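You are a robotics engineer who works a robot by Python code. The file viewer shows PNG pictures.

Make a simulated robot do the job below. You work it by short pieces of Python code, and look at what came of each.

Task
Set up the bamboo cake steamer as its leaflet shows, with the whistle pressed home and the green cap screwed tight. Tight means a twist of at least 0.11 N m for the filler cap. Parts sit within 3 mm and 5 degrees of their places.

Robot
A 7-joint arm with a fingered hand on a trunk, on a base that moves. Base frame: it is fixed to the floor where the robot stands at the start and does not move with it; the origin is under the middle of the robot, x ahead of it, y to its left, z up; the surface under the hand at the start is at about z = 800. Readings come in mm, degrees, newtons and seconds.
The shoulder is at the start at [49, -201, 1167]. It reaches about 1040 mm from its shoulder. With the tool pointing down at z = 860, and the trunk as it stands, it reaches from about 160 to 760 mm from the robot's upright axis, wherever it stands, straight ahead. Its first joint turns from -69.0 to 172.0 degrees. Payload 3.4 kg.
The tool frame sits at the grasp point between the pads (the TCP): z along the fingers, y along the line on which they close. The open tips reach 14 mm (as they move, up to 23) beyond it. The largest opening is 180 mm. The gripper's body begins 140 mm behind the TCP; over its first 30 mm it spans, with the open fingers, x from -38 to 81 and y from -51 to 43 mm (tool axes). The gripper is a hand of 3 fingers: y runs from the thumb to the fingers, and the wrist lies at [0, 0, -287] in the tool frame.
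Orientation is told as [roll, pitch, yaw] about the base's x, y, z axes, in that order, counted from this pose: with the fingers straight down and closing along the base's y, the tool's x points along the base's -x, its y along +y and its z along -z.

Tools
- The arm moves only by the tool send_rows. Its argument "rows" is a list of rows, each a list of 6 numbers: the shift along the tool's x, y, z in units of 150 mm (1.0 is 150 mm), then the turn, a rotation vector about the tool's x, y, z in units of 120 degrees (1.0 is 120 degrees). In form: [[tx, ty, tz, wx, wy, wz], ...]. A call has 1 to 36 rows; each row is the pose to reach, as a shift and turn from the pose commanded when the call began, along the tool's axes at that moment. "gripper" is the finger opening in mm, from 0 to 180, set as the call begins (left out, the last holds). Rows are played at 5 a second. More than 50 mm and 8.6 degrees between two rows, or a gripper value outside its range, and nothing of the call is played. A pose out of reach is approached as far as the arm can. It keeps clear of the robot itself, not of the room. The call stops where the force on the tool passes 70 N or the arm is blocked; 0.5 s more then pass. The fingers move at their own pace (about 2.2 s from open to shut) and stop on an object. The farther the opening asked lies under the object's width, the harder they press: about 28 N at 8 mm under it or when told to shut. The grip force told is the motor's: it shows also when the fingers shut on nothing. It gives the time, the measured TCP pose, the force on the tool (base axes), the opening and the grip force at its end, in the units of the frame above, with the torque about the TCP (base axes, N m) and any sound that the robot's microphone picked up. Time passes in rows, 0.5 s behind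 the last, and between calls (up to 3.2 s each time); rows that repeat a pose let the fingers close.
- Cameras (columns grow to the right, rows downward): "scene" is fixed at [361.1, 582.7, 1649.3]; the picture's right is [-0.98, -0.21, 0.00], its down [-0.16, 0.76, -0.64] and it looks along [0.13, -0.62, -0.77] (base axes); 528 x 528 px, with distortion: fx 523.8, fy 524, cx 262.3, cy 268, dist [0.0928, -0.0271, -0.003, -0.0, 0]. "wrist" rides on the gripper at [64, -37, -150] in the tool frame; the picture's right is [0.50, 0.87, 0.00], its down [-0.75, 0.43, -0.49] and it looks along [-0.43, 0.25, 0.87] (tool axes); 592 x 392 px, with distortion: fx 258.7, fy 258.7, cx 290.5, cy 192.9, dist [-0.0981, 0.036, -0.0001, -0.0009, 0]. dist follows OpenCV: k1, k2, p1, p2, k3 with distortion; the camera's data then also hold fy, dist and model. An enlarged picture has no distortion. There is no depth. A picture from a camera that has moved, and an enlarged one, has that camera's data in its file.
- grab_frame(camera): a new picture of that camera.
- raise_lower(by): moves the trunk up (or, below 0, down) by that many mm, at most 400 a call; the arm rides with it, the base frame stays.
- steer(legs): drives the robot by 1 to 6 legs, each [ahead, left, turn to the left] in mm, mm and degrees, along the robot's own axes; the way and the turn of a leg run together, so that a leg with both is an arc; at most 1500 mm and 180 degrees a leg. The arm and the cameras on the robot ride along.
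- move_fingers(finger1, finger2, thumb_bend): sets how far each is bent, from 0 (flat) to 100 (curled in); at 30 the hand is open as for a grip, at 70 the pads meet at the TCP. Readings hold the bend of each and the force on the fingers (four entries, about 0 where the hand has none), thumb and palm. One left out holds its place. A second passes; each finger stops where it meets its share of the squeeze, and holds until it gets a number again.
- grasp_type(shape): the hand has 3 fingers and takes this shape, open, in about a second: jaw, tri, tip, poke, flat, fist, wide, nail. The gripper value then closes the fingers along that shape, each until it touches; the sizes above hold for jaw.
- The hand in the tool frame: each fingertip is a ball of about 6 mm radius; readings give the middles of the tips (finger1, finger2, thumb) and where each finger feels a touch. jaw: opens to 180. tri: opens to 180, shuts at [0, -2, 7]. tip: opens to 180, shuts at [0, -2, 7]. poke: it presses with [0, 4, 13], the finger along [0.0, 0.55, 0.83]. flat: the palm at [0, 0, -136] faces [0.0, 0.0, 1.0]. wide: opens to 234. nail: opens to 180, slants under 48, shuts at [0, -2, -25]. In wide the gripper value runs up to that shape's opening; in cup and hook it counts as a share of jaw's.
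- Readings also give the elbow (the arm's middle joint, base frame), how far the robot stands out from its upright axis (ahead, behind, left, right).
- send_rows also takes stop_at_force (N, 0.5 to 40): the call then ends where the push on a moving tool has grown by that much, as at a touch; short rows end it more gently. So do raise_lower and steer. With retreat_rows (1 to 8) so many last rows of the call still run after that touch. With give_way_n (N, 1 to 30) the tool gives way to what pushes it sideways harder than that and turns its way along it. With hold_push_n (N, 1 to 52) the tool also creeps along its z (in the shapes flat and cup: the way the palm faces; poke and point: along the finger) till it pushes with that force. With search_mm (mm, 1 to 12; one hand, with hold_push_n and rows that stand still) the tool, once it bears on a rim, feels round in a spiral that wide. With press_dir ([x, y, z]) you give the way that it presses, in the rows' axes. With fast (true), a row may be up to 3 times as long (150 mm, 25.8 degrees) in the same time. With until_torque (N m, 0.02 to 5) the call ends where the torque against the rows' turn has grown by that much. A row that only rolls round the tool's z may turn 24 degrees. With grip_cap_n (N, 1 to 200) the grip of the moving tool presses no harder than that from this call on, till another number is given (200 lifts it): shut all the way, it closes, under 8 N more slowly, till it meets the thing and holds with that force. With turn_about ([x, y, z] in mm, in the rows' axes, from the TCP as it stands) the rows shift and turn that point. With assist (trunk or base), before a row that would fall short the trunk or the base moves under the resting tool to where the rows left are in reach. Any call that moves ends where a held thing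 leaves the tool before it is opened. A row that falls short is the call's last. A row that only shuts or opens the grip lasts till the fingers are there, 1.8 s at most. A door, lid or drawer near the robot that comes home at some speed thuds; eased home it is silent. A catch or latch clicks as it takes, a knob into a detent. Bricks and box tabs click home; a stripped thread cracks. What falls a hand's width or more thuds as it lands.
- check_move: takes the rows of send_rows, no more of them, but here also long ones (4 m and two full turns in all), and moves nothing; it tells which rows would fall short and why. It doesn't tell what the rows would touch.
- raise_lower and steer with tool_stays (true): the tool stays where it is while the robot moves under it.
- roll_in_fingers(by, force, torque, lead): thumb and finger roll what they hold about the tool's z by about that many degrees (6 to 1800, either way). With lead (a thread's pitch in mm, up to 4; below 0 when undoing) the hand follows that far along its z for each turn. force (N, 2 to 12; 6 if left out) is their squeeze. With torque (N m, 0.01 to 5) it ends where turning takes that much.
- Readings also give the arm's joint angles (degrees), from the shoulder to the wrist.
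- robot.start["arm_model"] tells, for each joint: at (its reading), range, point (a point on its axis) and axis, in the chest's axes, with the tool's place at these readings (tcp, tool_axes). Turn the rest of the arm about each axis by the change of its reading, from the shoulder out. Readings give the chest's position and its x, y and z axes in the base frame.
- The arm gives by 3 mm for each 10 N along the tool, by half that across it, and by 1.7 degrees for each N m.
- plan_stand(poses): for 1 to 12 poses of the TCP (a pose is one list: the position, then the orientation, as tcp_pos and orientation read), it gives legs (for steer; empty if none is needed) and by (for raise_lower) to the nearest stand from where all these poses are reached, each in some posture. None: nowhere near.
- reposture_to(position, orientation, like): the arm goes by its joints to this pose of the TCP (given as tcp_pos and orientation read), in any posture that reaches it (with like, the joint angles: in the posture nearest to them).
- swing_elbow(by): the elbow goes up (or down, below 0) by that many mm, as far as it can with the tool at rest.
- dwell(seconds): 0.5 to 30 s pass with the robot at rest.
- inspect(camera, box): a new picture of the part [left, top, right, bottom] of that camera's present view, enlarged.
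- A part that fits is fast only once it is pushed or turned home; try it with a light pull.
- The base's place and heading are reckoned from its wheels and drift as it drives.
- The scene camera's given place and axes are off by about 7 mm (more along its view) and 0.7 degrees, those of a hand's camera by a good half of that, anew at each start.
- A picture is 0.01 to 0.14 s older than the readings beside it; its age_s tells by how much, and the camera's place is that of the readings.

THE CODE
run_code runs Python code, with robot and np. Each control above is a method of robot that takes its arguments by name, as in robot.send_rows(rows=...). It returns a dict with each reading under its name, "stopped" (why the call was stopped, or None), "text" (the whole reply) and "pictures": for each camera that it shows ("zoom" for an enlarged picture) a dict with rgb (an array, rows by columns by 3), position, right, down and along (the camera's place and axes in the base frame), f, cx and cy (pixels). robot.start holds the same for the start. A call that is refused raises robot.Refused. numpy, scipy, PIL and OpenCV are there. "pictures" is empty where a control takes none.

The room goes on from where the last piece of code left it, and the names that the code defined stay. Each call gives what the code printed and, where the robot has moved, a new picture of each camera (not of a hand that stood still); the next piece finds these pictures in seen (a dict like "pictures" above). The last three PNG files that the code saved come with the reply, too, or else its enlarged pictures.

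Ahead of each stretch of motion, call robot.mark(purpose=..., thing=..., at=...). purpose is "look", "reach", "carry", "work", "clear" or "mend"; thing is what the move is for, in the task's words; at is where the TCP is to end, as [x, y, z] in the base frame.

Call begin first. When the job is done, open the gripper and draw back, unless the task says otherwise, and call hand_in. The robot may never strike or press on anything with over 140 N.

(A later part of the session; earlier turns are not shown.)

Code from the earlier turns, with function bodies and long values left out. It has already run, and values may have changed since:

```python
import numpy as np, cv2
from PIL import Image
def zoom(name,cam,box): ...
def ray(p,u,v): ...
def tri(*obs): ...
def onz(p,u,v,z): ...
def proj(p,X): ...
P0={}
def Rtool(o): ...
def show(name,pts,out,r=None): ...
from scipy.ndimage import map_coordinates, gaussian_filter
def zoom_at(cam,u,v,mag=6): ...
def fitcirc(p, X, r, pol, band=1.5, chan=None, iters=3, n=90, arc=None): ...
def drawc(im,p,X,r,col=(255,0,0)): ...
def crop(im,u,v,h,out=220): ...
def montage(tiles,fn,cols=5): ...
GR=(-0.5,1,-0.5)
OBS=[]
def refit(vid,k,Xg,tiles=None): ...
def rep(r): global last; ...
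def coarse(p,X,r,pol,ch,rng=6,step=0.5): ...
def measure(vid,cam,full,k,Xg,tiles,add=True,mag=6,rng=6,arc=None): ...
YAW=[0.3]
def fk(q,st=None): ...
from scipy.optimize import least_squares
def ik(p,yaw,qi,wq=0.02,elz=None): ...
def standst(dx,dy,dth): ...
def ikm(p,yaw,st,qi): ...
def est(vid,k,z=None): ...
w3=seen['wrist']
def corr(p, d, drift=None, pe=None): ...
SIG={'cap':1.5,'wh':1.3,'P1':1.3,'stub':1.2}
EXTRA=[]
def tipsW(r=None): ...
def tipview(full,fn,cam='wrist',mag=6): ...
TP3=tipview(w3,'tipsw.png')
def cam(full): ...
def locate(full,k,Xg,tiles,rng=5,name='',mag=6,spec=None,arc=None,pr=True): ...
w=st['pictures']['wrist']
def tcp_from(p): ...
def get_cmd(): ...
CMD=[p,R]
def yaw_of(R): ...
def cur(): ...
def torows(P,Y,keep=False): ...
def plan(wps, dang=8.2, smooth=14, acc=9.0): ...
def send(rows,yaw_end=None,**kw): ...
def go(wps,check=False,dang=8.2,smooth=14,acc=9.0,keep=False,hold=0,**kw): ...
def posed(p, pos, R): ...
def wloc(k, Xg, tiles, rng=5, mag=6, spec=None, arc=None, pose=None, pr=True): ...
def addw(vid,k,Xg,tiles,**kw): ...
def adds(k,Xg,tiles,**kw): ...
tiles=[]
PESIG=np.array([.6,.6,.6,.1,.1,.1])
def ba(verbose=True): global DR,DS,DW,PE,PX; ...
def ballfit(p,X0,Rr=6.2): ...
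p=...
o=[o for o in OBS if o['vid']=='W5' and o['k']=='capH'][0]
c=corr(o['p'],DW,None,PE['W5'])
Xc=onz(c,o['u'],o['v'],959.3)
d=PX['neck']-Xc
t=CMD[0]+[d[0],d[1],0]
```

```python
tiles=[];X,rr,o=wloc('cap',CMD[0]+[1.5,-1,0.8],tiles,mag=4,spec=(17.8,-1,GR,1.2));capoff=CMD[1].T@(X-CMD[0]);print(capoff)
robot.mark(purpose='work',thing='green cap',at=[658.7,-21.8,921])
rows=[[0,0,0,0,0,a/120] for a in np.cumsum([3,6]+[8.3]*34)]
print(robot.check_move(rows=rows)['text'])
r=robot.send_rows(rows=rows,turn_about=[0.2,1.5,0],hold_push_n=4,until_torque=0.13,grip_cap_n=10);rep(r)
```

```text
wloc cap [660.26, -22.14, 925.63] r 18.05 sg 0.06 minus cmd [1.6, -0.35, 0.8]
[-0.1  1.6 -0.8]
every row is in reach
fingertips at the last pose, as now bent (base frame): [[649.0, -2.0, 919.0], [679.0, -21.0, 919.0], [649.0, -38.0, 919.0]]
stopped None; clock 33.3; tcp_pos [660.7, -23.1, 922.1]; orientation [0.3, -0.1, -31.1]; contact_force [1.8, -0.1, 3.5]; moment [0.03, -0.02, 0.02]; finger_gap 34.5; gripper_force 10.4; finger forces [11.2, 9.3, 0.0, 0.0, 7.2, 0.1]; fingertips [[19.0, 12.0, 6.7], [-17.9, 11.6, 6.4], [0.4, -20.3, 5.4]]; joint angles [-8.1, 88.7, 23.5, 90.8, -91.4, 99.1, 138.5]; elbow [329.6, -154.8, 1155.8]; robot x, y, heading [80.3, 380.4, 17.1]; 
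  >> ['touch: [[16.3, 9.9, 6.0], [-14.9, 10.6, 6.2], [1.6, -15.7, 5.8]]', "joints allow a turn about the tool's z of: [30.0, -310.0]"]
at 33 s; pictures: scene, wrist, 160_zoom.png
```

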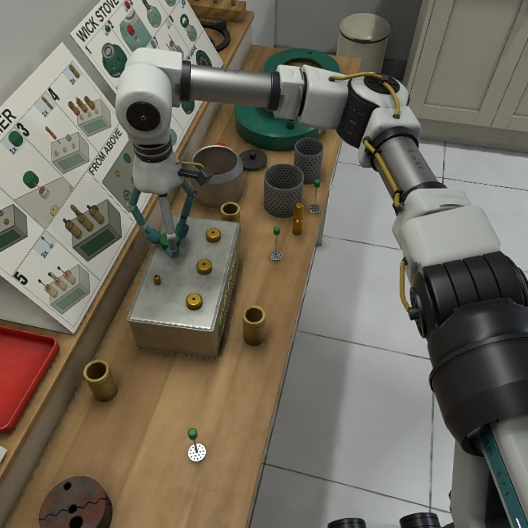

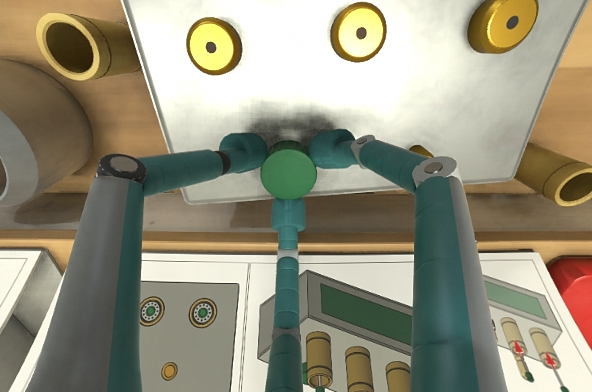

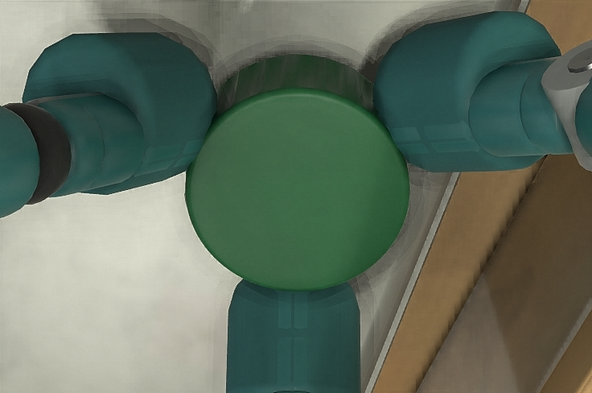

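```python
YAW[0]=-31;CMD[0],CMD[1],_=get_cmd();print(CMD[0])
tiles=[]
for k in ('A','B','C','T1','T3'): addw('W7',k,PX[k],tiles)
addw('W7','cap',[660,-23,922.5],tiles,mag=4,as_='cap7',spec=(17.8,-1,GR,1.2))
montage(tiles,'m.png',3)
SIG['cap7']=2
EXTRA.append(lambda dw,ds,X:(X['cap7'][:2]-X['neck'][:2])/0.3)
ba()
rows=[[0,0,0,0,0,a/120] for a in np.cumsum([4,6,6,6,6])]
r=robot.send_rows(rows=rows,turn_about=[0.2,1.5,0],hold_push_n=4,until_torque=0.13);rep(r)
```

```text
[659.4 -23.2 920.4]
wrist A [588.69, -61.91, 915.76] r 2.96 sg 0.03
wrist B [583.55, 17.84, 915.71] r 2.96 sg 0.03
wrist C [578.39, 97.57, 915.73] r 2.96 sg 0.03
wrist T1 [584.51, -171.22, 875.34] r 15.27 sg 0.03
wrist T3 [702.3, 243.8, 875.34] r 15.19 sg 0.23
wrist cap [662.57, -22.18, 922.5] r 17.98 sg 0.09
cost 9.412058012217855 n 184 99
wrist [2.22, 2.5, 1.71, -0.26, -0.0, -0.15] [0.49, 1.62, 2.72, 0.06, 0.08, 0.12]
scene [7.9, 8.2, -14.2, -0.11, 0.11, -0.61]
W0 [-0.0, 0.04, -0.35, 0.02, 0.02, -0.0]
W1 [-0.01, 0.0, 0.09, -0.08, -0.02, -0.0]
W2 [0.26, 0.27, -0.15, 0.06, -0.02, -0.0]
W3 [-0.26, 0.02, 0.26, 0.01, 0.06, 0.0]
W5 [0.81, -0.07, -0.09, 0.02, -0.07, -0.03]
W7 [-0.74, -0.3, 0.22, -0.0, 0.03, 0.04]
A [587.46, -62.39, 915.75] [0.65, 0.57, 3.18]
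B [582.01, 17.47, 915.71] [0.54, 0.5, 3.18]
C [576.57, 97.32, 915.74] [0.48, 0.46, 3.18]
P1 [415.87, -285.58, 889.36] [1.12, 1.0, 3.2]
P2 [474.07, -126.14, 889.25] [0.8, 0.73, 3.19]
P3 [513.6, 314.01, 889.23] [0.61, 0.61, 3.2]
T1 [583.69, -171.85, 875.32] [0.85, 0.7, 3.2]
T2 [473.56, 80.33, 875.33] [0.55, 0.59, 3.19]
T3 [700.16, 244.17, 875.34] [0.53, 0.53, 3.19]
cap [631.12, 318.02, 817.78] [0.62, 0.59, 3.22]
cap7 [660.89, -22.3, 923.43] [0.67, 0.56, 3.32]
capH [663.01, -23.6, 960.18] [0.77, 1.08, 3.46]
neck [660.89, -22.3, 916.65] [0.6, 0.52, 3.18]
stub [654.79, 67.55, 919.66] [0.5, 0.47, 3.18]
wh [442.52, -206.94, 884.39] [0.96, 0.86, 3.2]
stopped None; clock 34.9; tcp_pos [660.3, -22.9, 920.8]; orientation [0.3, 0.0, -59.1]; contact_force [2.0, -0.3, 3.8]; moment [0.03, -0.01, 0.05]; finger_gap 34.5; gripper_force 9.6; finger forces [11.5, 9.1, 0.0, 0.1, 6.7, 0.1]; fingertips [[19.0, 12.0, 6.7], [-17.9, 11.6, 6.4], [0.4, -20.3, 5.4]]; joint angles [-7.3, 88.6, 22.8, 90.9, -91.5, 99.2, 166.6]; elbow [329.6, -154.8, 1155.8]; robot x, y, heading [80.3, 380.4, 17.1]; 
  >> ['touch: [[15.8, 10.7, 6.3], [-15.3, 11.8, 6.2], [1.8, -16.2, 5.7]]', "joints allow a turn about the tool's z of: [0.0, -330.0]"]
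at 35 s; pictures: scene, wrist, m.png
```

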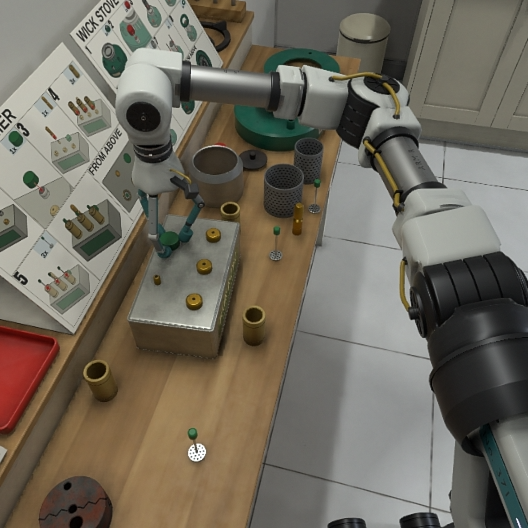

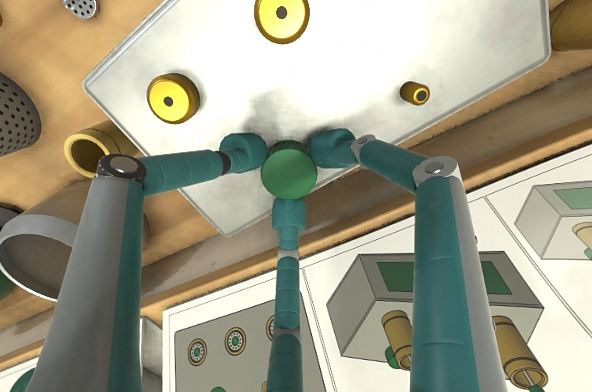

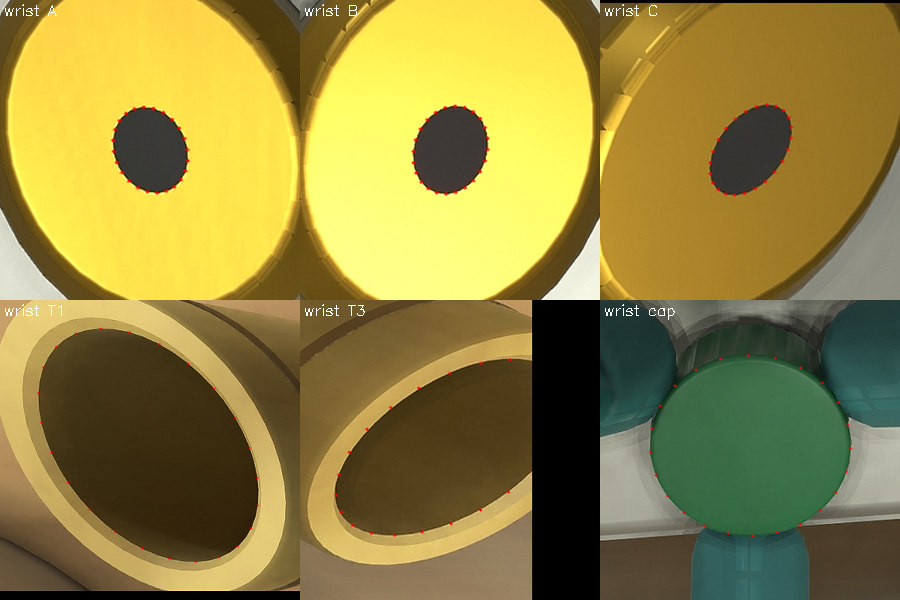

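```python
YAW[0]=-59;CMD[0],CMD[1],_=get_cmd();print(CMD[0],yaw_of(CMD[1]))
tiles=[]
for k in ('A','B','stub'): addw('W8',k,PX[k],tiles)
addw('W8','cap',[660.9,-22.3,923],tiles,mag=4,as_='cap8',spec=(17.8,-1,GR,1.2))
adds('cap',[660.9,-22.3,923],tiles,as_='cap8',spec=(17.8,-1,GR,1.2),rng=3)
SIG['cap8']=2
EXTRA.append(lambda dw,ds,X:(X['cap8'][:2]-X['neck'][:2])/0.3)
ba(False);print(PX['cap7'],PX['cap8'],PX['neck'])
montage(tiles,'m.png',3)
robot.mark(purpose='work',thing='green cap',at=[660,-22.5,921])
ang=np.r_[0,0,np.cumsum([8,18,23,23,23,23,23,20,12,5])]
r=send([[0,0,0,0,0,-a/120] for a in ang],yaw_end=-59+ang[-1],gripper=56)
```

```text
[658.9 -22.8 919.9] -59.18913933285858
wrist A [587.34, -61.69, 915.75] r 2.96 sg 0.03
wrist B [581.89, 18.21, 915.71] r 2.97 sg 0.03
wrist stub [654.77, 68.36, 919.66] r 2.96 sg 0.03
wrist cap [660.91, -21.61, 923.0] r 17.94 sg 0.07
scene cap [660.99, -22.48, 923.0] r 17.87 sg 0.19
[660.8 -22.2 923.6] [660.8 -22.1 923.4] [660.8 -22.1 916.8]
stopped None; clock 39.0; tcp_pos [659.1, -22.8, 918.5]; orientation [0.1, 0.0, 118.8]; contact_force [-0.3, 0.6, 0.5]; moment [0.01, -0.03, 0.02]; finger_gap 55.4; gripper_force 0.1; finger forces [0.1, 0.0, 0.0, 0.1, 0.0, 0.0]; fingertips [[28.4, 18.3, 6.9], [-29.8, 17.0, 8.1], [0.1, -33.8, 6.0]]; joint angles [-3.2, 88.6, 18.5, 91.0, -91.6, 99.2, -11.1]; elbow [330.2, -154.4, 1153.2]; robot x, y, heading [80.3, 380.4, 17.1]; 
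  >> ["joints allow a turn about the tool's z of: [180.0, -160.0]"]
cmd [658.9, -22.8, 919.9] [-0.0, 0.0, 118.81] rows 12
at 39 s; pictures: scene, wrist, m.png
```

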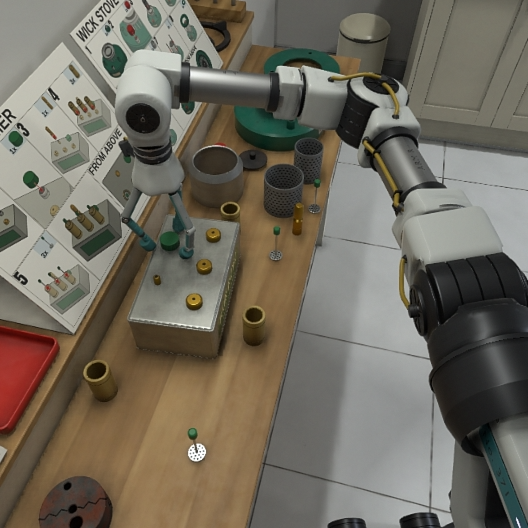

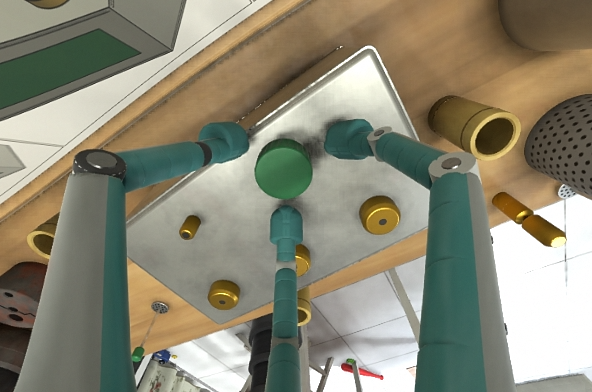

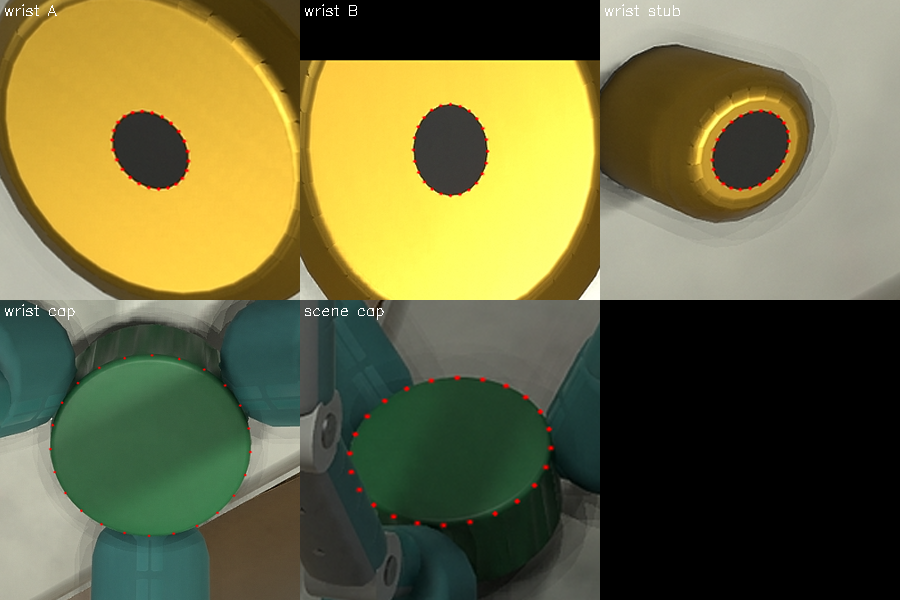

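```python
tiles=[]
for k in ('A','C','stub','T1'): addw('W9',k,PX[k],tiles)
addw('W9','cap',PX['cap8'],tiles,mag=4,as_='cap8',spec=(17.8,-1,GR,1.2))
adds('cap',PX['cap8'],tiles,as_='cap8',spec=(17.8,-1,GR,1.2),rng=3)
ba()
X,rr,o=wloc('cap',PX['cap8'],tiles,mag=4,spec=(17.8,-1,GR,1.2))
montage(tiles,'m.png',4)
t=X-CMD[1]@np.array([0.1,1.2,0]);t[2]=921.5;print(t)
```

```text
wrist A [587.74, -61.86, 915.93] r 2.96 sg 0.03
wrist C [576.93, 97.51, 915.92] r 2.95 sg 0.05
wrist stub [655.03, 67.84, 919.84] r 2.96 sg 0.03
wrist T1 [583.91, -171.27, 875.51] r 15.27 sg 0.04
wrist cap [661.19, -21.85, 923.39] r 17.87 sg 0.06
scene cap [660.82, -22.14, 923.39] r 17.89 sg 0.17
cost 10.029650113346925 n 218 114
wrist [2.29, 2.54, 1.69, -0.27, -0.0, -0.16] [0.37, 1.58, 2.72, 0.06, 0.07, 0.1]
scene [7.86, 8.16, -14.02, -0.12, 0.11, -0.62]
W0 [0.0, 0.04, -0.4, 0.02, 0.03, -0.0]
W1 [-0.01, 0.0, 0.03, -0.07, -0.01, -0.0]
W2 [0.29, 0.28, -0.22, 0.06, -0.02, 0.0]
W3 [-0.3, 0.12, 0.28, 0.01, 0.05, -0.0]
W5 [0.79, 0.14, -0.04, 0.03, -0.07, -0.03]
W7 [-0.73, -0.11, 0.27, 0.01, 0.03, 0.04]
W8 [0.08, -0.41, -0.07, -0.03, -0.0, 0.0]
W9 [-0.06, -0.12, 0.11, 0.01, 0.01, 0.01]
A [587.52, -62.11, 915.94] [0.41, 0.38, 3.16]
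B [582.06, 17.7, 915.89] [0.34, 0.34, 3.16]
C [576.6, 97.5, 915.92] [0.34, 0.34, 3.16]
P1 [416.06, -285.23, 889.56] [0.83, 0.77, 3.18]
P2 [474.2, -125.86, 889.44] [0.56, 0.54, 3.17]
P3 [513.63, 314.08, 889.42] [0.59, 0.55, 3.17]
T1 [583.77, -171.52, 875.53] [0.57, 0.5, 3.17]
T2 [473.65, 80.5, 875.54] [0.41, 0.46, 3.17]
T3 [700.12, 244.31, 875.55] [0.49, 0.44, 3.17]
cap [631.1, 318.11, 818.0] [0.6, 0.52, 3.19]
cap7 [660.91, -22.04, 923.59] [0.48, 0.4, 3.3]
cap8 [660.93, -22.03, 923.33] [0.4, 0.37, 3.17]
capH [663.04, -23.34, 960.33] [0.6, 0.99, 3.44]
neck [660.91, -22.03, 916.83] [0.38, 0.35, 3.16]
stub [654.8, 67.78, 919.84] [0.33, 0.32, 3.16]
wh [442.68, -206.62, 884.59] [0.69, 0.65, 3.18]
wloc cap [660.67, -21.4, 923.33] r 18.03 sg 0.06 minus cmd [1.8, 1.43, 3.43]
[661.7 -20.7 921.5]
at 39 s; pictures: m.png
```

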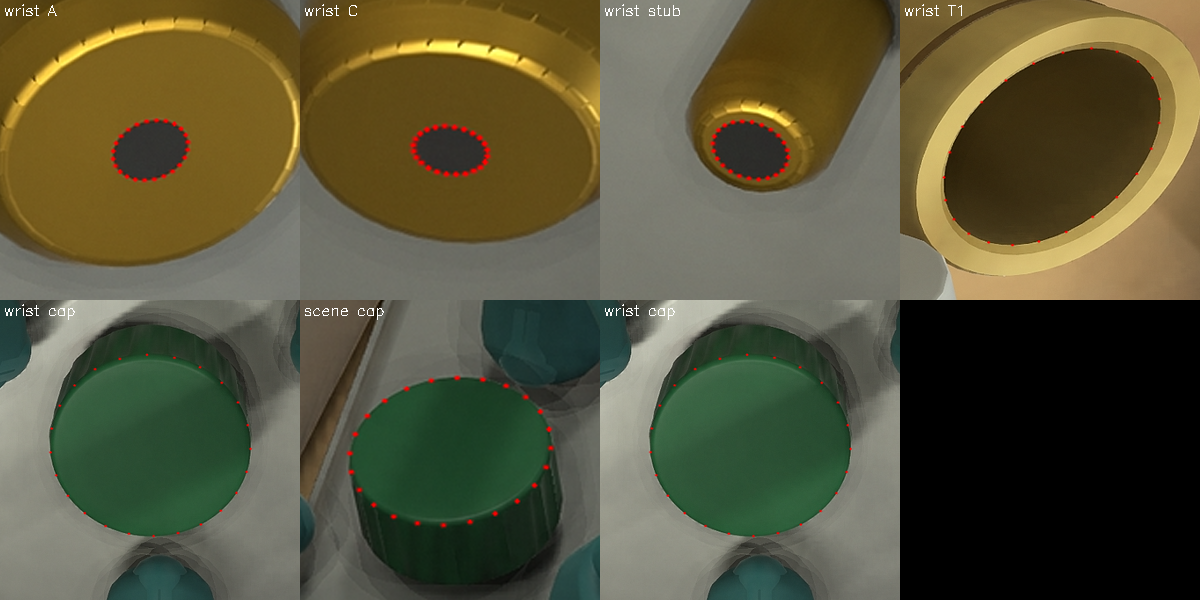

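```python
robot.mark(purpose='work',thing='green cap',at=[float(x) for x in t])
y=yaw_of(CMD[1]);rows=torows([t]*5,[y]*5)
r=send(rows,gripper=26,grip_cap_n=12)
rows=[[0,0,0,0,0,a/120] for a in np.cumsum([3]+[5]*34)]
r=robot.send_rows(rows=rows,turn_about=[0.1,1.2,0],hold_push_n=3,until_torque=0.15);rep(r)
```

```text
stopped None; clock 40.2; tcp_pos [662.1, -20.8, 920.7]; orientation [0.1, 0.0, 118.7]; contact_force [0.0, 0.0, 0.0]; moment [-0.01, 0.02, 0.03]; finger_gap 31.4; gripper_force 9.0; finger forces [7.9, 6.7, 0.1, 0.1, 7.4, 0.0]; fingertips [[20.3, 12.9, 7.0], [-18.9, 11.5, 6.9], [0.2, -20.0, 7.1]]; joint angles [-3.8, 90.4, 17.4, 90.7, -89.9, 97.5, -10.8]; elbow [334.8, -154.9, 1165.7]; robot x, y, heading [80.3, 380.4, 17.1]; 
  >> ['mean force: [0.22, -0.14, 0.13]', 'touch: [[16.9, 10.1, 6.9], [-14.8, 8.4, 7.0], [0.6, -15.3, 7.4]]', "joints allow a turn about the tool's z of: [180.0, -160.0]"]
cmd [661.7, -20.7, 921.5] [0.0, 0.0, 118.81] rows 5
stopped None; clock 47.8; tcp_pos [660.6, -23.0, 920.0]; orientation [0.1, -0.3, -54.3]; contact_force [0.9, -4.4, 3.8]; moment [0.0, -0.02, -0.02]; finger_gap 31.9; gripper_force 11.7; finger forces [11.5, 11.7, 0.0, 0.1, 12.7, 0.1]; fingertips [[18.1, 10.2, 6.7], [-19.6, 9.8, 6.8], [0.2, -20.0, 7.1]]; joint angles [1.0, 88.3, 14.6, 91.3, -92.2, 99.3, 162.3]; elbow [332.3, -153.6, 1154.0]; robot x, y, heading [80.3, 380.4, 17.1]; 
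  >> ['touch: [[16.0, 8.3, 7.5], [-15.5, 9.1, 6.6], [1.0, -16.4, 6.3]]', "joints allow a turn about the tool's z of: [10.0, -330.0]"]
at 48 s; pictures: scene, wrist
```

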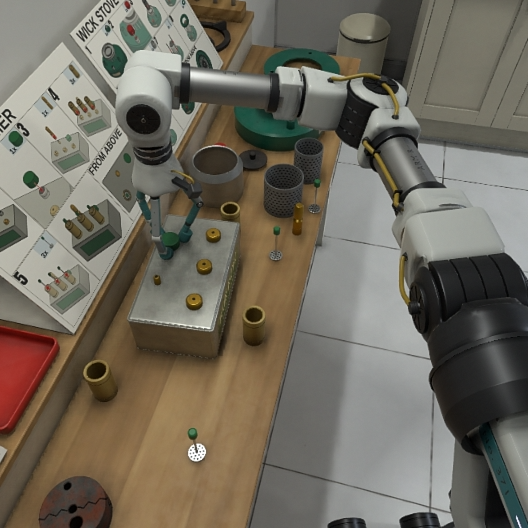

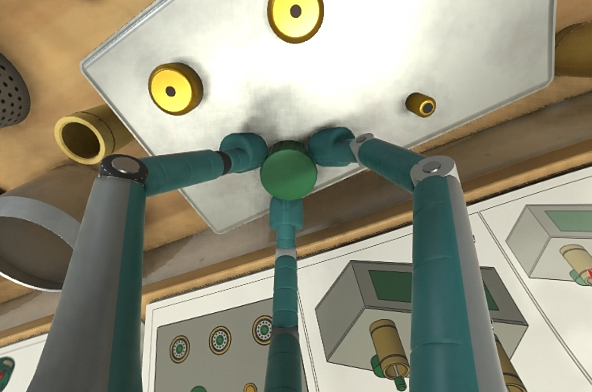

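```python
YAW[0]=-54;CMD[0],CMD[1],_=get_cmd();print(CMD[0],yaw_of(CMD[1]))
tiles=[]
for k in ('A','B','stub'): addw('W10',k,PX[k],tiles)
addw('W10','cap',[660.9,-22.0,922],tiles,mag=4,as_='cap10',spec=(17.8,-1,GR,1.2))
adds('cap',[660.9,-22.0,922],tiles,as_='cap10',spec=(17.8,-1,GR,1.2),rng=3)
SIG['cap10']=2
ba(False);print(PX['cap7'],PX['cap8'],PX['cap10'],PX['neck'])
montage(tiles,'m.png',3)
```

```text
[659.9 -21.4 917.9] -54.1928490319284
wrist A [587.62, -61.44, 915.94] r 2.96 sg 0.03
wrist B [582.19, 18.28, 915.89] r 2.96 sg 0.03
wrist stub [654.95, 68.31, 919.84] r 2.96 sg 0.03
wrist cap [660.93, -21.43, 922.0] r 17.87 sg 0.06
scene cap [660.94, -21.9, 922.0] r 17.92 sg 0.22
[660.9 -22.  923.6] [660.9 -22.  923.3] [661.  -22.  921.8] [660.9 -22.  916.8]
at 48 s; pictures: scene, wrist, m.png
```

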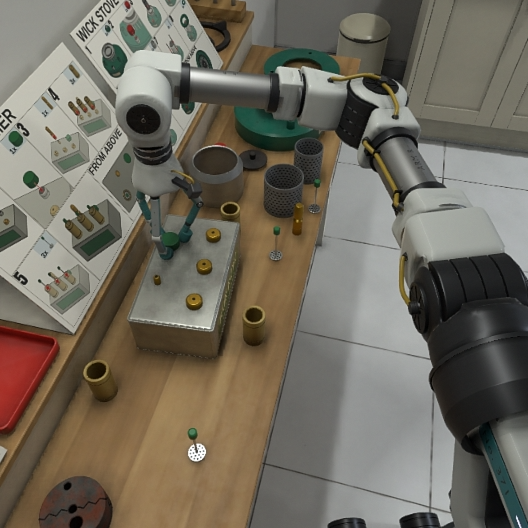

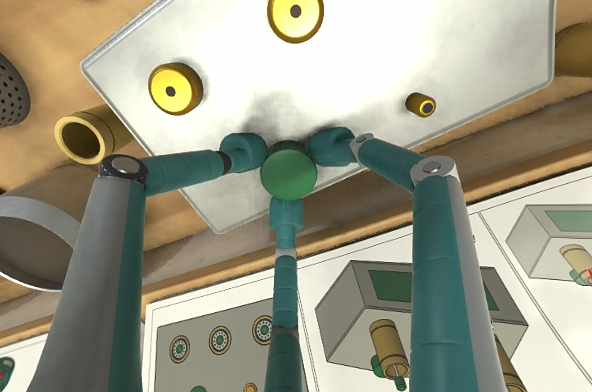

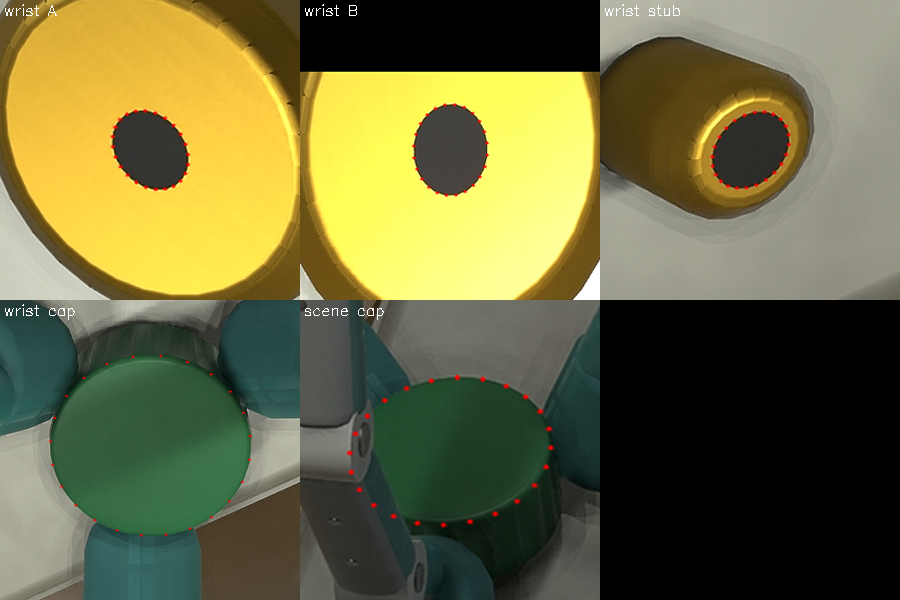

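```python
robot.mark(purpose='work',thing='green cap',at=[660.7,-21.7,920.5])
ang=np.r_[0,0,np.cumsum([8,18]+[23]*11+[18,10,4])];y=yaw_of(CMD[1]);t=np.array([660.7,-21.7,920.5])
P=[CMD[0]+(t-CMD[0])*min(1,max(0,(i-1)/3)) for i in range(len(ang))]
sh=[CMD[1].T@(p_-CMD[0])/150 for p_ in P]
rows=[[*map(float,sh[i] if i>=len(ang)-1 or True else 0),0,0,-a/120] for i,a in enumerate(ang)]
# shift only in the slow last rows, so that the quick rows are pure rolls
ang=np.r_[0,0,np.cumsum([8,18]+[23]*11+[16,8,5,3])]
rows=[[0,0,0,0,0,-a/120] for a in ang];d=CMD[1].T@(t-CMD[0])/150
for j,f in ((-3,0.4),(-2,0.8),(-1,1.0)): rows[j][:3]=[float(x) for x in d*f]
print(ang[-1],robot.check_move(rows=rows)['text'])
r=send(rows,yaw_end=y+ang[-1],gripper=54)
tiles=[];X,rr,o=wloc('cap',PX['cap10'],tiles,mag=4,spec=(17.8,-1,GR,1.2));montage(tiles,'m.png',1)
```

```text
311 every row is in reach
fingertips at the last pose, as now bent (base frame): [[676.0, -6.0, 913.0], [666.0, -42.0, 914.0], [641.0, -17.0, 913.0]]
stopped None; clock 53.8; tcp_pos [661.2, -23.5, 920.8]; orientation [-0.2, -0.2, -103.4]; contact_force [0.6, -1.0, 0.4]; moment [-0.02, -0.01, -0.02]; finger_gap 54.8; gripper_force 0.1; finger forces [0.0, 0.0, 0.1, 0.1, 0.0, 0.0]; fingertips [[28.8, 16.0, 6.9], [-29.7, 16.3, 6.7], [0.2, -33.1, 6.5]]; joint angles [5.1, 90.6, 8.2, 90.5, -89.8, 97.5, -148.9]; elbow [333.6, -152.6, 1170.4]; robot x, y, heading [80.3, 380.4, 17.1]; 
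  >> ["joints allow a turn about the tool's z of: [320.0, -20.0]"]
cmd [660.7, -21.7, 920.5] [-0.01, -0.0, -103.19] rows 19
wloc cap [659.96, -21.87, 921.79] r 17.98 sg 0.06 minus cmd [-0.74, -0.17, 1.29]
at 54 s; pictures: scene, wrist, m.png
```

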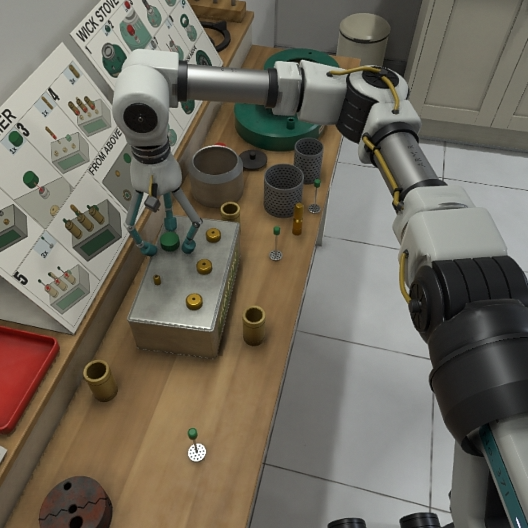

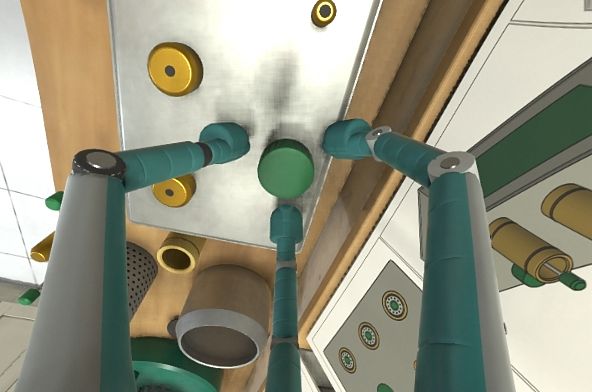

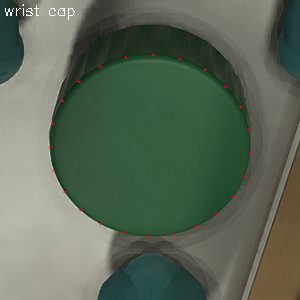

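```python
r=send([[0]*6]*2,gripper=26,grip_cap_n=12)
rows=[[0,0,0,0,0,a/120] for a in np.cumsum([4]+[8.3]*35)]
r=robot.send_rows(rows=rows,hold_push_n=3,until_torque=0.14);rep(r)
```

```text
stopped None; clock 55.4; tcp_pos [661.1, -23.7, 920.4]; orientation [-0.2, -0.2, -103.4]; contact_force [-1.8, 0.6, 0.1]; moment [-0.01, -0.02, 0.0]; finger_gap 35.0; gripper_force 8.6; finger forces [7.1, 6.4, 0.0, 0.1, 7.8, 0.1]; fingertips [[18.5, 11.6, 7.2], [-18.8, 11.3, 6.3], [0.0, -22.5, 6.1]]; joint angles [5.1, 90.5, 8.2, 90.5, -89.9, 97.5, -148.9]; elbow [331.8, -152.7, 1166.2]; robot x, y, heading [80.3, 380.4, 17.1]; 
  >> ['mean force: [-0.5, 0.09, 0.31]', 'touch: [[14.9, 9.0, 7.4], [-15.2, 9.3, 5.7], [0.7, -17.7, 5.8]]', "joints allow a turn about the tool's z of: [320.0, -20.0]"]
cmd [660.7, -21.7, 920.5] [-0.01, -0.0, -103.19] rows 2
stopped stopped in row 30: the torque grew by the amount asked; the commanded pose is now the measured one; clock 62.0; tcp_pos [659.9, -22.2, 917.6]; orientation [0.2, 0.2, 23.1]; contact_force [-0.7, -2.0, 0.6]; moment [-0.02, 0.03, 0.07]; finger_gap 35.0; gripper_force 11.6; finger forces [10.2, 10.9, 0.0, 0.1, 10.2, 0.1]; fingertips [[19.1, 8.8, 5.3], [-17.8, 11.2, 5.7], [-0.2, -20.6, 6.8]]; joint angles [10.7, 88.6, 4.2, 90.5, -91.5, 99.1, 84.3]; elbow [334.2, -155.4, 1154.4]; robot x, y, heading [80.3, 380.4, 17.1]; 
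  >> ['touch: [[14.6, 8.0, 5.3], [-15.2, 9.6, 5.4], [-1.1, -17.4, 5.6]]', "joints allow a turn about the tool's z of: [90.0, -250.0]", 'stopped in row 30: the torque grew by the amount asked; the commanded pose is now the measured one']
at 62 s; pictures: scene, wrist
```

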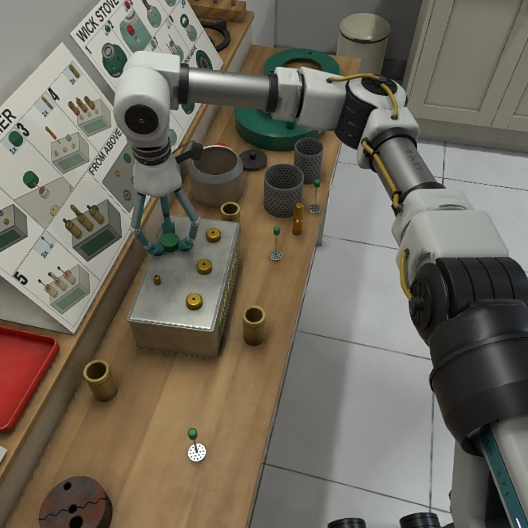

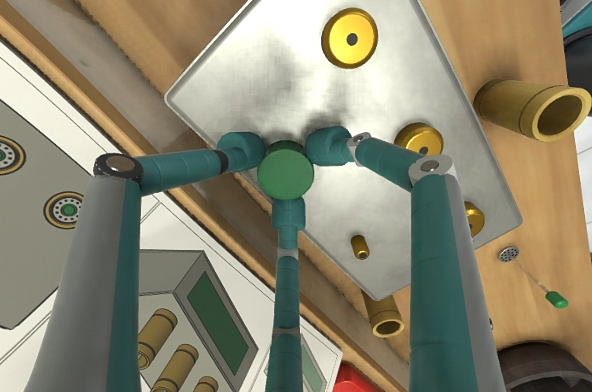

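```python
YAW[0]=23
for i in range(4):
    r=robot.send_rows(rows=[[0,0,0,0,0,a/120] for a in (1.5,3)]);rep(r)
    if r['moment'][2]>=0.165: break
```

```text
stopped None; clock 62.9; tcp_pos [659.8, -21.9, 917.4]; orientation [0.2, 0.0, 20.5]; contact_force [-2.8, -3.1, 3.2]; moment [-0.03, 0.01, 0.19]; finger_gap 35.0; gripper_force 11.7; finger forces [11.1, 10.7, 0.1, 0.0, 11.1, 0.1]; fingertips [[19.1, 8.8, 5.3], [-18.7, 11.0, 6.0], [-0.1, -22.2, 6.1]]; joint angles [8.1, 88.6, 6.4, 90.6, -91.4, 98.6, 87.0]; elbow [332.6, -153.7, 1156.3]; robot x, y, heading [80.3, 380.4, 17.1]; 
  >> ['touch: [[15.0, 8.4, 5.9], [-14.8, 9.1, 5.8], [0.1, -17.7, 6.1]]', "joints allow a turn about the tool's z of: [80.0, -250.0]"]
at 63 s; pictures: scene, wrist
```

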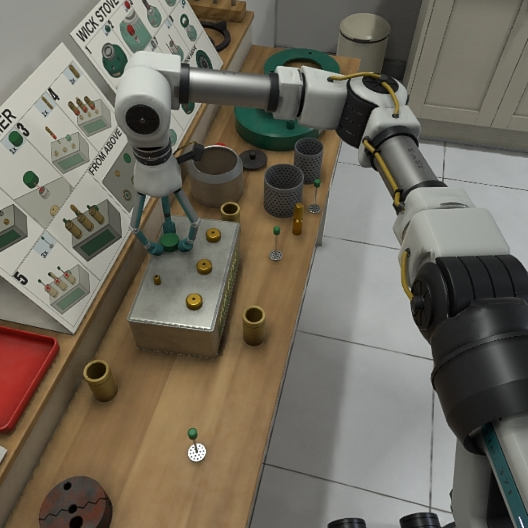

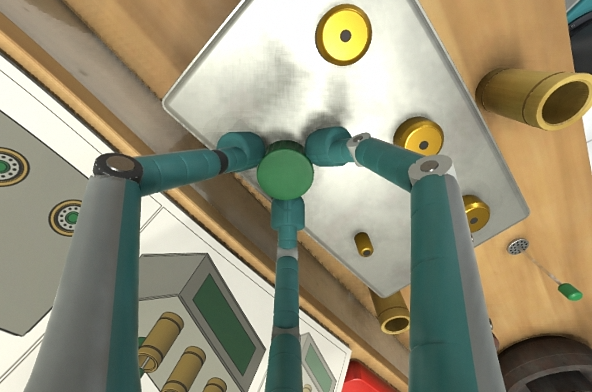

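```python
YAW[0]=20;CMD[0],CMD[1],_=get_cmd();print(CMD[0],yaw_of(CMD[1]))
def onplane(p,u,v,n,d):
    o,dd=ray(p,u,v);return o+dd*(d-o@n)/(dd@n)
ct=corr(posed(seen['wrist'],np.zeros(3),np.eye(3)),DW)
print('PIP',onplane(ct,116,166,np.array([1.,0,0]),8),'DIP',onplane(ct,222,160,np.array([1.,0,0]),4))
ct3=corr(posed(w3,np.zeros(3),np.eye(3)),DW)
print('gap61 PIP',onplane(ct3,96,159,np.array([1.,0,0]),8),'DIP',onplane(ct3,200,150,np.array([1.,0,0]),4))
S=cam(seen['scene']);tiles=[]
W0c=corr(w,DW,DR['W0'],PE['W0'])
print('cyl1',tri((S,283,175),(W0c,233,152)),'cyl2',tri((S,308,146),(W0c,173,97)),'pot',tri((S,216,161),(W0c,192,213)))
Xc=tri((S,283,175),(W0c,233,152))[0]
locate(seen['scene'],'T1',Xc,tiles,spec=(41,-1,None,1.5),rng=6)
# whistle outline
p=zoom_at('scene',298,219,12);c=corr(p,DS);im=p['rgb'].copy();Wh=PX['wh']
for z in range(800,890,10):
    u,v=proj(c,[Wh[0],Wh[1],z]);cv2.line(im,(int(u)-70,int(v)),(int(u)-55,int(v)),(255,0,0));cv2.putText(im,str(z),(int(u)-110,int(v)+4),0,0.45,(255,255,255))
drawc(im,c,[Wh[0],Wh[1],800.5],9.5);drawc(im,c,[Wh[0],Wh[1],880],9.5)
Image.fromarray(im).save('wh.png');montage(tiles,'m.png',1)
p=zoom_at('scene',157,280,16);c=corr(p,DS);im=p['rgb'].copy();drawc(im,c,[*PX['stub'][:2],901],5.5);drawc(im,c,[*PX['stub'][:2],917],5.5);Image.fromarray(im).save('stub.png')
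```

```text
[661.1 -21.8 916.2] 20.277671360187465
PIP [  8.  -65.2 -78. ] DIP [  4.  -38.4 -33. ]
gap61 PIP [  8.  -70.8 -79.1] DIP [  4.  -49.6 -34. ]
cyl1 (array([ 490. , -287.2,  886.3]), [np.float64(3.6792030849705024), np.float64(3.6792030849703043)]) cyl2 (array([ 454.3, -402.3,  884.7]), [np.float64(2.525978791421344), np.float64(2.525978791421363)]) pot (array([ 648.7, -306.8,  877.4]), [np.float64(5.255422610335446), np.float64(5.255422610335338)])
scene T1 [488.28, -284.57, 886.34] r 41.14 sg 0.52
at 63 s; pictures: scene, wrist, wh.png, m.png, stub.png
```

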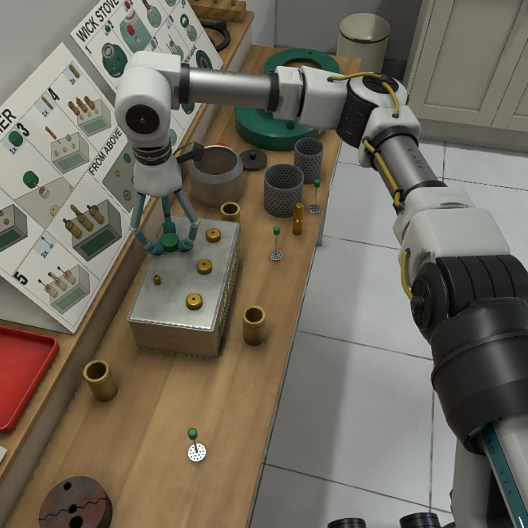

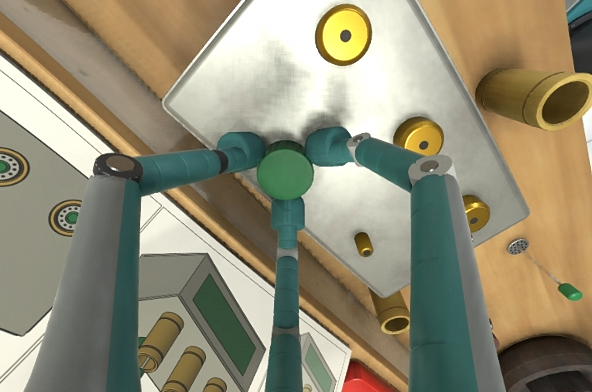

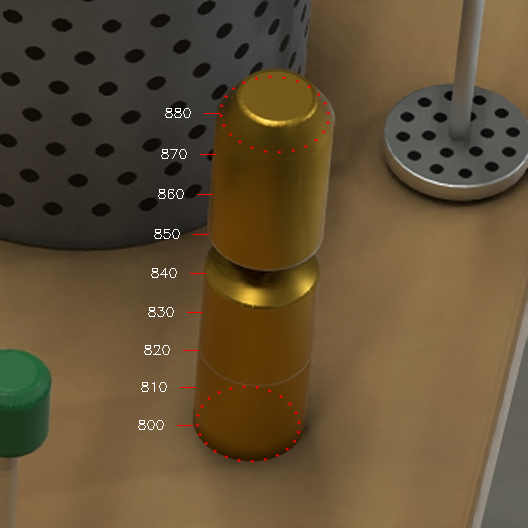

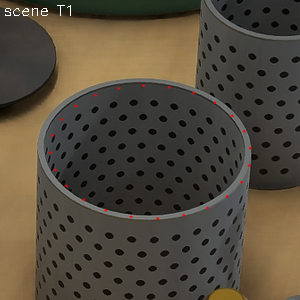

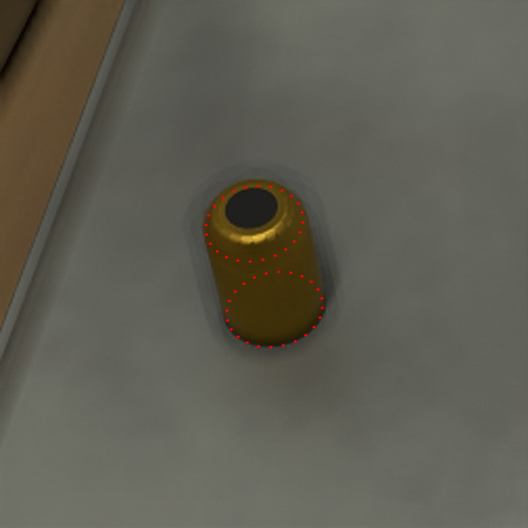

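```python
Wh=PX['wh'].copy();c0=CMD[0].copy();y0=yaw_of(CMD[1])
robot.mark(purpose='clear',thing='green cap',at=[c0[0],c0[1],950])
r=go([(c0[0],c0[1],c0[2]+0.5,y0,3)],hold=1,gripper=52,grip_cap_n=200)
robot.mark(purpose='reach',thing='whistle',at=[Wh[0],Wh[1],920])
r=go([(c0[0],c0[1],945,y0,10),(c0[0]-15,c0[1]-12,975,y0-3,20),(Wh[0]+15,Wh[1]+12,965,-33,32),(Wh[0],Wh[1],945,-35,16),(Wh[0],Wh[1],920,-35,10)],smooth=8)
```

```text
stopped None; clock 64.3; tcp_pos [660.8, -22.0, 917.3]; orientation [0.2, 0.1, 20.5]; contact_force [-0.2, -0.2, -0.3]; moment [0.0, -0.04, 0.02]; finger_gap 50.2; gripper_force 0.1; finger forces [0.0, 0.0, 0.0, 0.0, 0.0, 0.0]; fingertips [[26.9, 14.3, 6.8], [-25.2, 15.2, 6.1], [-0.3, -30.4, 6.0]]; joint angles [7.8, 89.8, 5.3, 90.4, -90.2, 97.3, 87.0]; elbow [331.0, -156.0, 1164.8]; robot x, y, heading [80.3, 380.4, 17.1]; 
  >> ["joints allow a turn about the tool's z of: [80.0, -250.0]"]
cmd [661.1, -21.8, 916.7] [0.0, 0.0, 20.28] rows 2
stopped None; clock 68.8; tcp_pos [442.7, -205.3, 919.8]; orientation [0.1, 0.2, -35.0]; contact_force [0.2, -0.6, -0.2]; moment [-0.02, 0.03, -0.02]; finger_gap 51.3; gripper_force 0.1; finger forces [0.2, 0.0, 0.0, 0.0, 0.0, 0.0]; fingertips [[27.6, 16.4, 6.8], [-27.9, 15.4, 8.3], [-0.2, -32.3, 7.3]]; joint angles [-59.5, 53.9, 91.2, 99.4, -101.6, 112.9, 112.8]; elbow [108.7, -166.7, 1080.2]; robot x, y, heading [80.3, 380.4, 17.1]; 
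  >> ["joints allow a turn about the tool's z of: [60.0, -280.0]"]
cmd [442.7, -206.6, 920.0] [0.0, 0.0, -35.0] rows 18
at 69 s; pictures: scene, wrist
```

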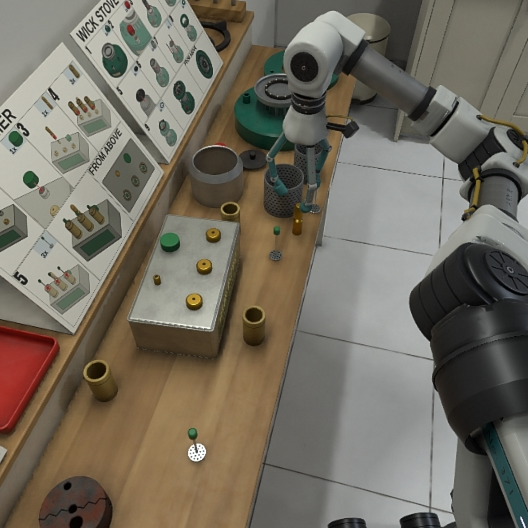

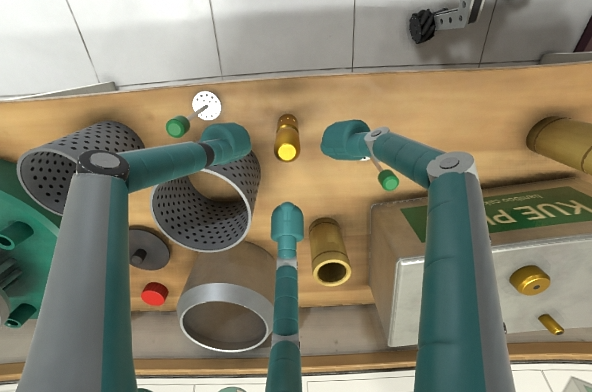

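```python
tiles=[]
for k in ('wh','P1','P2','T1','B','stub'): addw('W11',k,PX[k],tiles)
adds('cap',[660.9,-22.0,920],tiles,as_='capF',spec=(17.8,-1,GR,1.2),rng=3)
EXTRA.append(lambda dw,ds,X:(X['capF'][:2]-X['neck'][:2])/0.3)
ba()
X,rr,o=wloc('wh',PX['wh'],tiles);montage(tiles,'m.png',4)
st_=PX['stub']
Q=go([(X[0],X[1],835,-35,25),(X[0],X[1],930,-35,25),(X[0]+30,X[1]+30,985,-35,35),(st_[0],st_[1],985,-30,35),(st_[0],st_[1],935,-30,20)],check=True,smooth=3)
```

```text
wrist wh [441.93, -207.01, 884.58] r 6.39 sg 0.04
wrist P1 [415.38, -285.61, 889.55] r 4.39 sg 0.05
wrist P2 [473.67, -126.04, 889.43] r 4.47 sg 0.06
wrist T1 [583.61, -171.7, 875.52] r 15.32 sg 0.06
wrist B [582.26, 18.6, 915.88] r 2.99 sg 0.06
wrist stub [655.77, 69.32, 919.84] r 2.98 sg 0.10
scene cap [660.95, -22.03, 920.0] r 17.86 sg 0.15
cost 12.218973465700218 n 256 132
wrist [2.33, 2.56, 1.76, -0.26, -0.04, -0.15] [0.35, 1.59, 2.73, 0.05, 0.06, 0.08]
scene [7.8, 8.37, -14.54, -0.11, 0.12, -0.6]
W0 [-0.0, 0.04, -0.27, 0.04, 0.02, -0.0]
W1 [-0.01, 0.0, 0.15, -0.06, -0.02, -0.0]
W10 [-0.19, -0.46, 0.08, -0.04, 0.02, 0.01]
W11 [0.52, 0.35, -0.35, -0.06, 0.05, -0.02]
W2 [0.18, 0.38, -0.18, 0.08, -0.01, -0.0]
W3 [-0.23, 0.32, 0.32, 0.0, 0.03, -0.01]
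W5 [0.73, 0.14, -0.05, 0.03, -0.08, -0.02]
W7 [-0.9, -0.19, 0.24, 0.03, 0.02, 0.04]
W8 [-0.02, -0.41, -0.09, -0.03, 0.0, -0.0]
W9 [-0.08, -0.24, 0.12, -0.0, 0.01, 0.01]
A [587.37, -62.2, 915.71] [0.33, 0.32, 3.16]
B [581.94, 17.69, 915.68] [0.3, 0.31, 3.16]
C [576.51, 97.54, 915.71] [0.32, 0.33, 3.16]
P1 [415.67, -285.44, 889.25] [0.63, 0.6, 3.17]
P2 [473.94, -125.98, 889.14] [0.44, 0.43, 3.16]
P3 [513.62, 314.27, 889.12] [0.54, 0.52, 3.17]
T1 [583.58, -171.72, 875.26] [0.43, 0.4, 3.16]
T2 [473.47, 80.56, 875.29] [0.37, 0.41, 3.16]
T3 [700.19, 244.38, 875.31] [0.46, 0.43, 3.16]
cap [631.16, 318.25, 817.71] [0.55, 0.51, 3.18]
cap10 [660.9, -22.11, 921.64] [0.51, 0.55, 3.26]
cap7 [660.83, -22.13, 923.41] [0.44, 0.37, 3.3]
cap8 [660.85, -22.11, 923.13] [0.34, 0.34, 3.17]
capF [660.81, -22.13, 919.88] [0.36, 0.42, 3.18]
capH [662.98, -23.45, 960.12] [0.57, 0.98, 3.44]
neck [660.83, -22.12, 916.61] [0.32, 0.32, 3.16]
stub [654.76, 67.76, 919.66] [0.31, 0.32, 3.16]
wh [442.32, -206.81, 884.28] [0.53, 0.51, 3.17]
wloc wh [442.16, -207.13, 884.28] r 6.42 sg 0.04 minus cmd [-0.58, -0.56, -35.72]
23 rows every row is in reach
fingertips at the last pose, as now bent (base frame): [[639.0, 96.0, 928.0], [687.0, 68.0, 927.0], [639.0, 40.0, 928.0]]
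[[ 442.7 -206.6  910.3  -35. ]
 [ 442.6 -206.8  892.   -35. ]
 [ 442.4 -206.9  867.8  -35. ]
 [ 442.2 -207.1  843.4  -35. ]
 [ 442.2 -207.1  855.7  -35. ]
 [ 442.2 -207.1  880.   -35. ]
 [ 442.2 -207.1  904.4  -35. ]
 [ 442.5 -206.8  928.7  -35. ]
 [ 454.  -195.3  951.7  -35. ]
 [ 468.7 -180.6  978.6  -35. ]
 [ 488.2 -155.7  985.   -34.6]
 [ 508.5 -128.3  985.   -34. ]
 [ 528.9 -101.   985.   -33.4]
 [ 549.3  -73.7  985.   -32.9]
 [ 569.7  -46.3  985.   -32.3]
 [ 590.1  -19.   985.   -31.8]
 [ 610.4    8.3  985.   -31.2]
 [ 630.7   35.5  985.   -30.7]
 [ 647.6   58.1  985.   -30.2]
 [ 654.8   67.8  974.5  -30. ]
 [ 654.8   67.8  955.   -30. ]
 [ 654.8   67.8  940.8  -30. ]
 [ 654.8   67.8  935.   -30. ]]
at 69 s; pictures: scene, wrist, m.png
```

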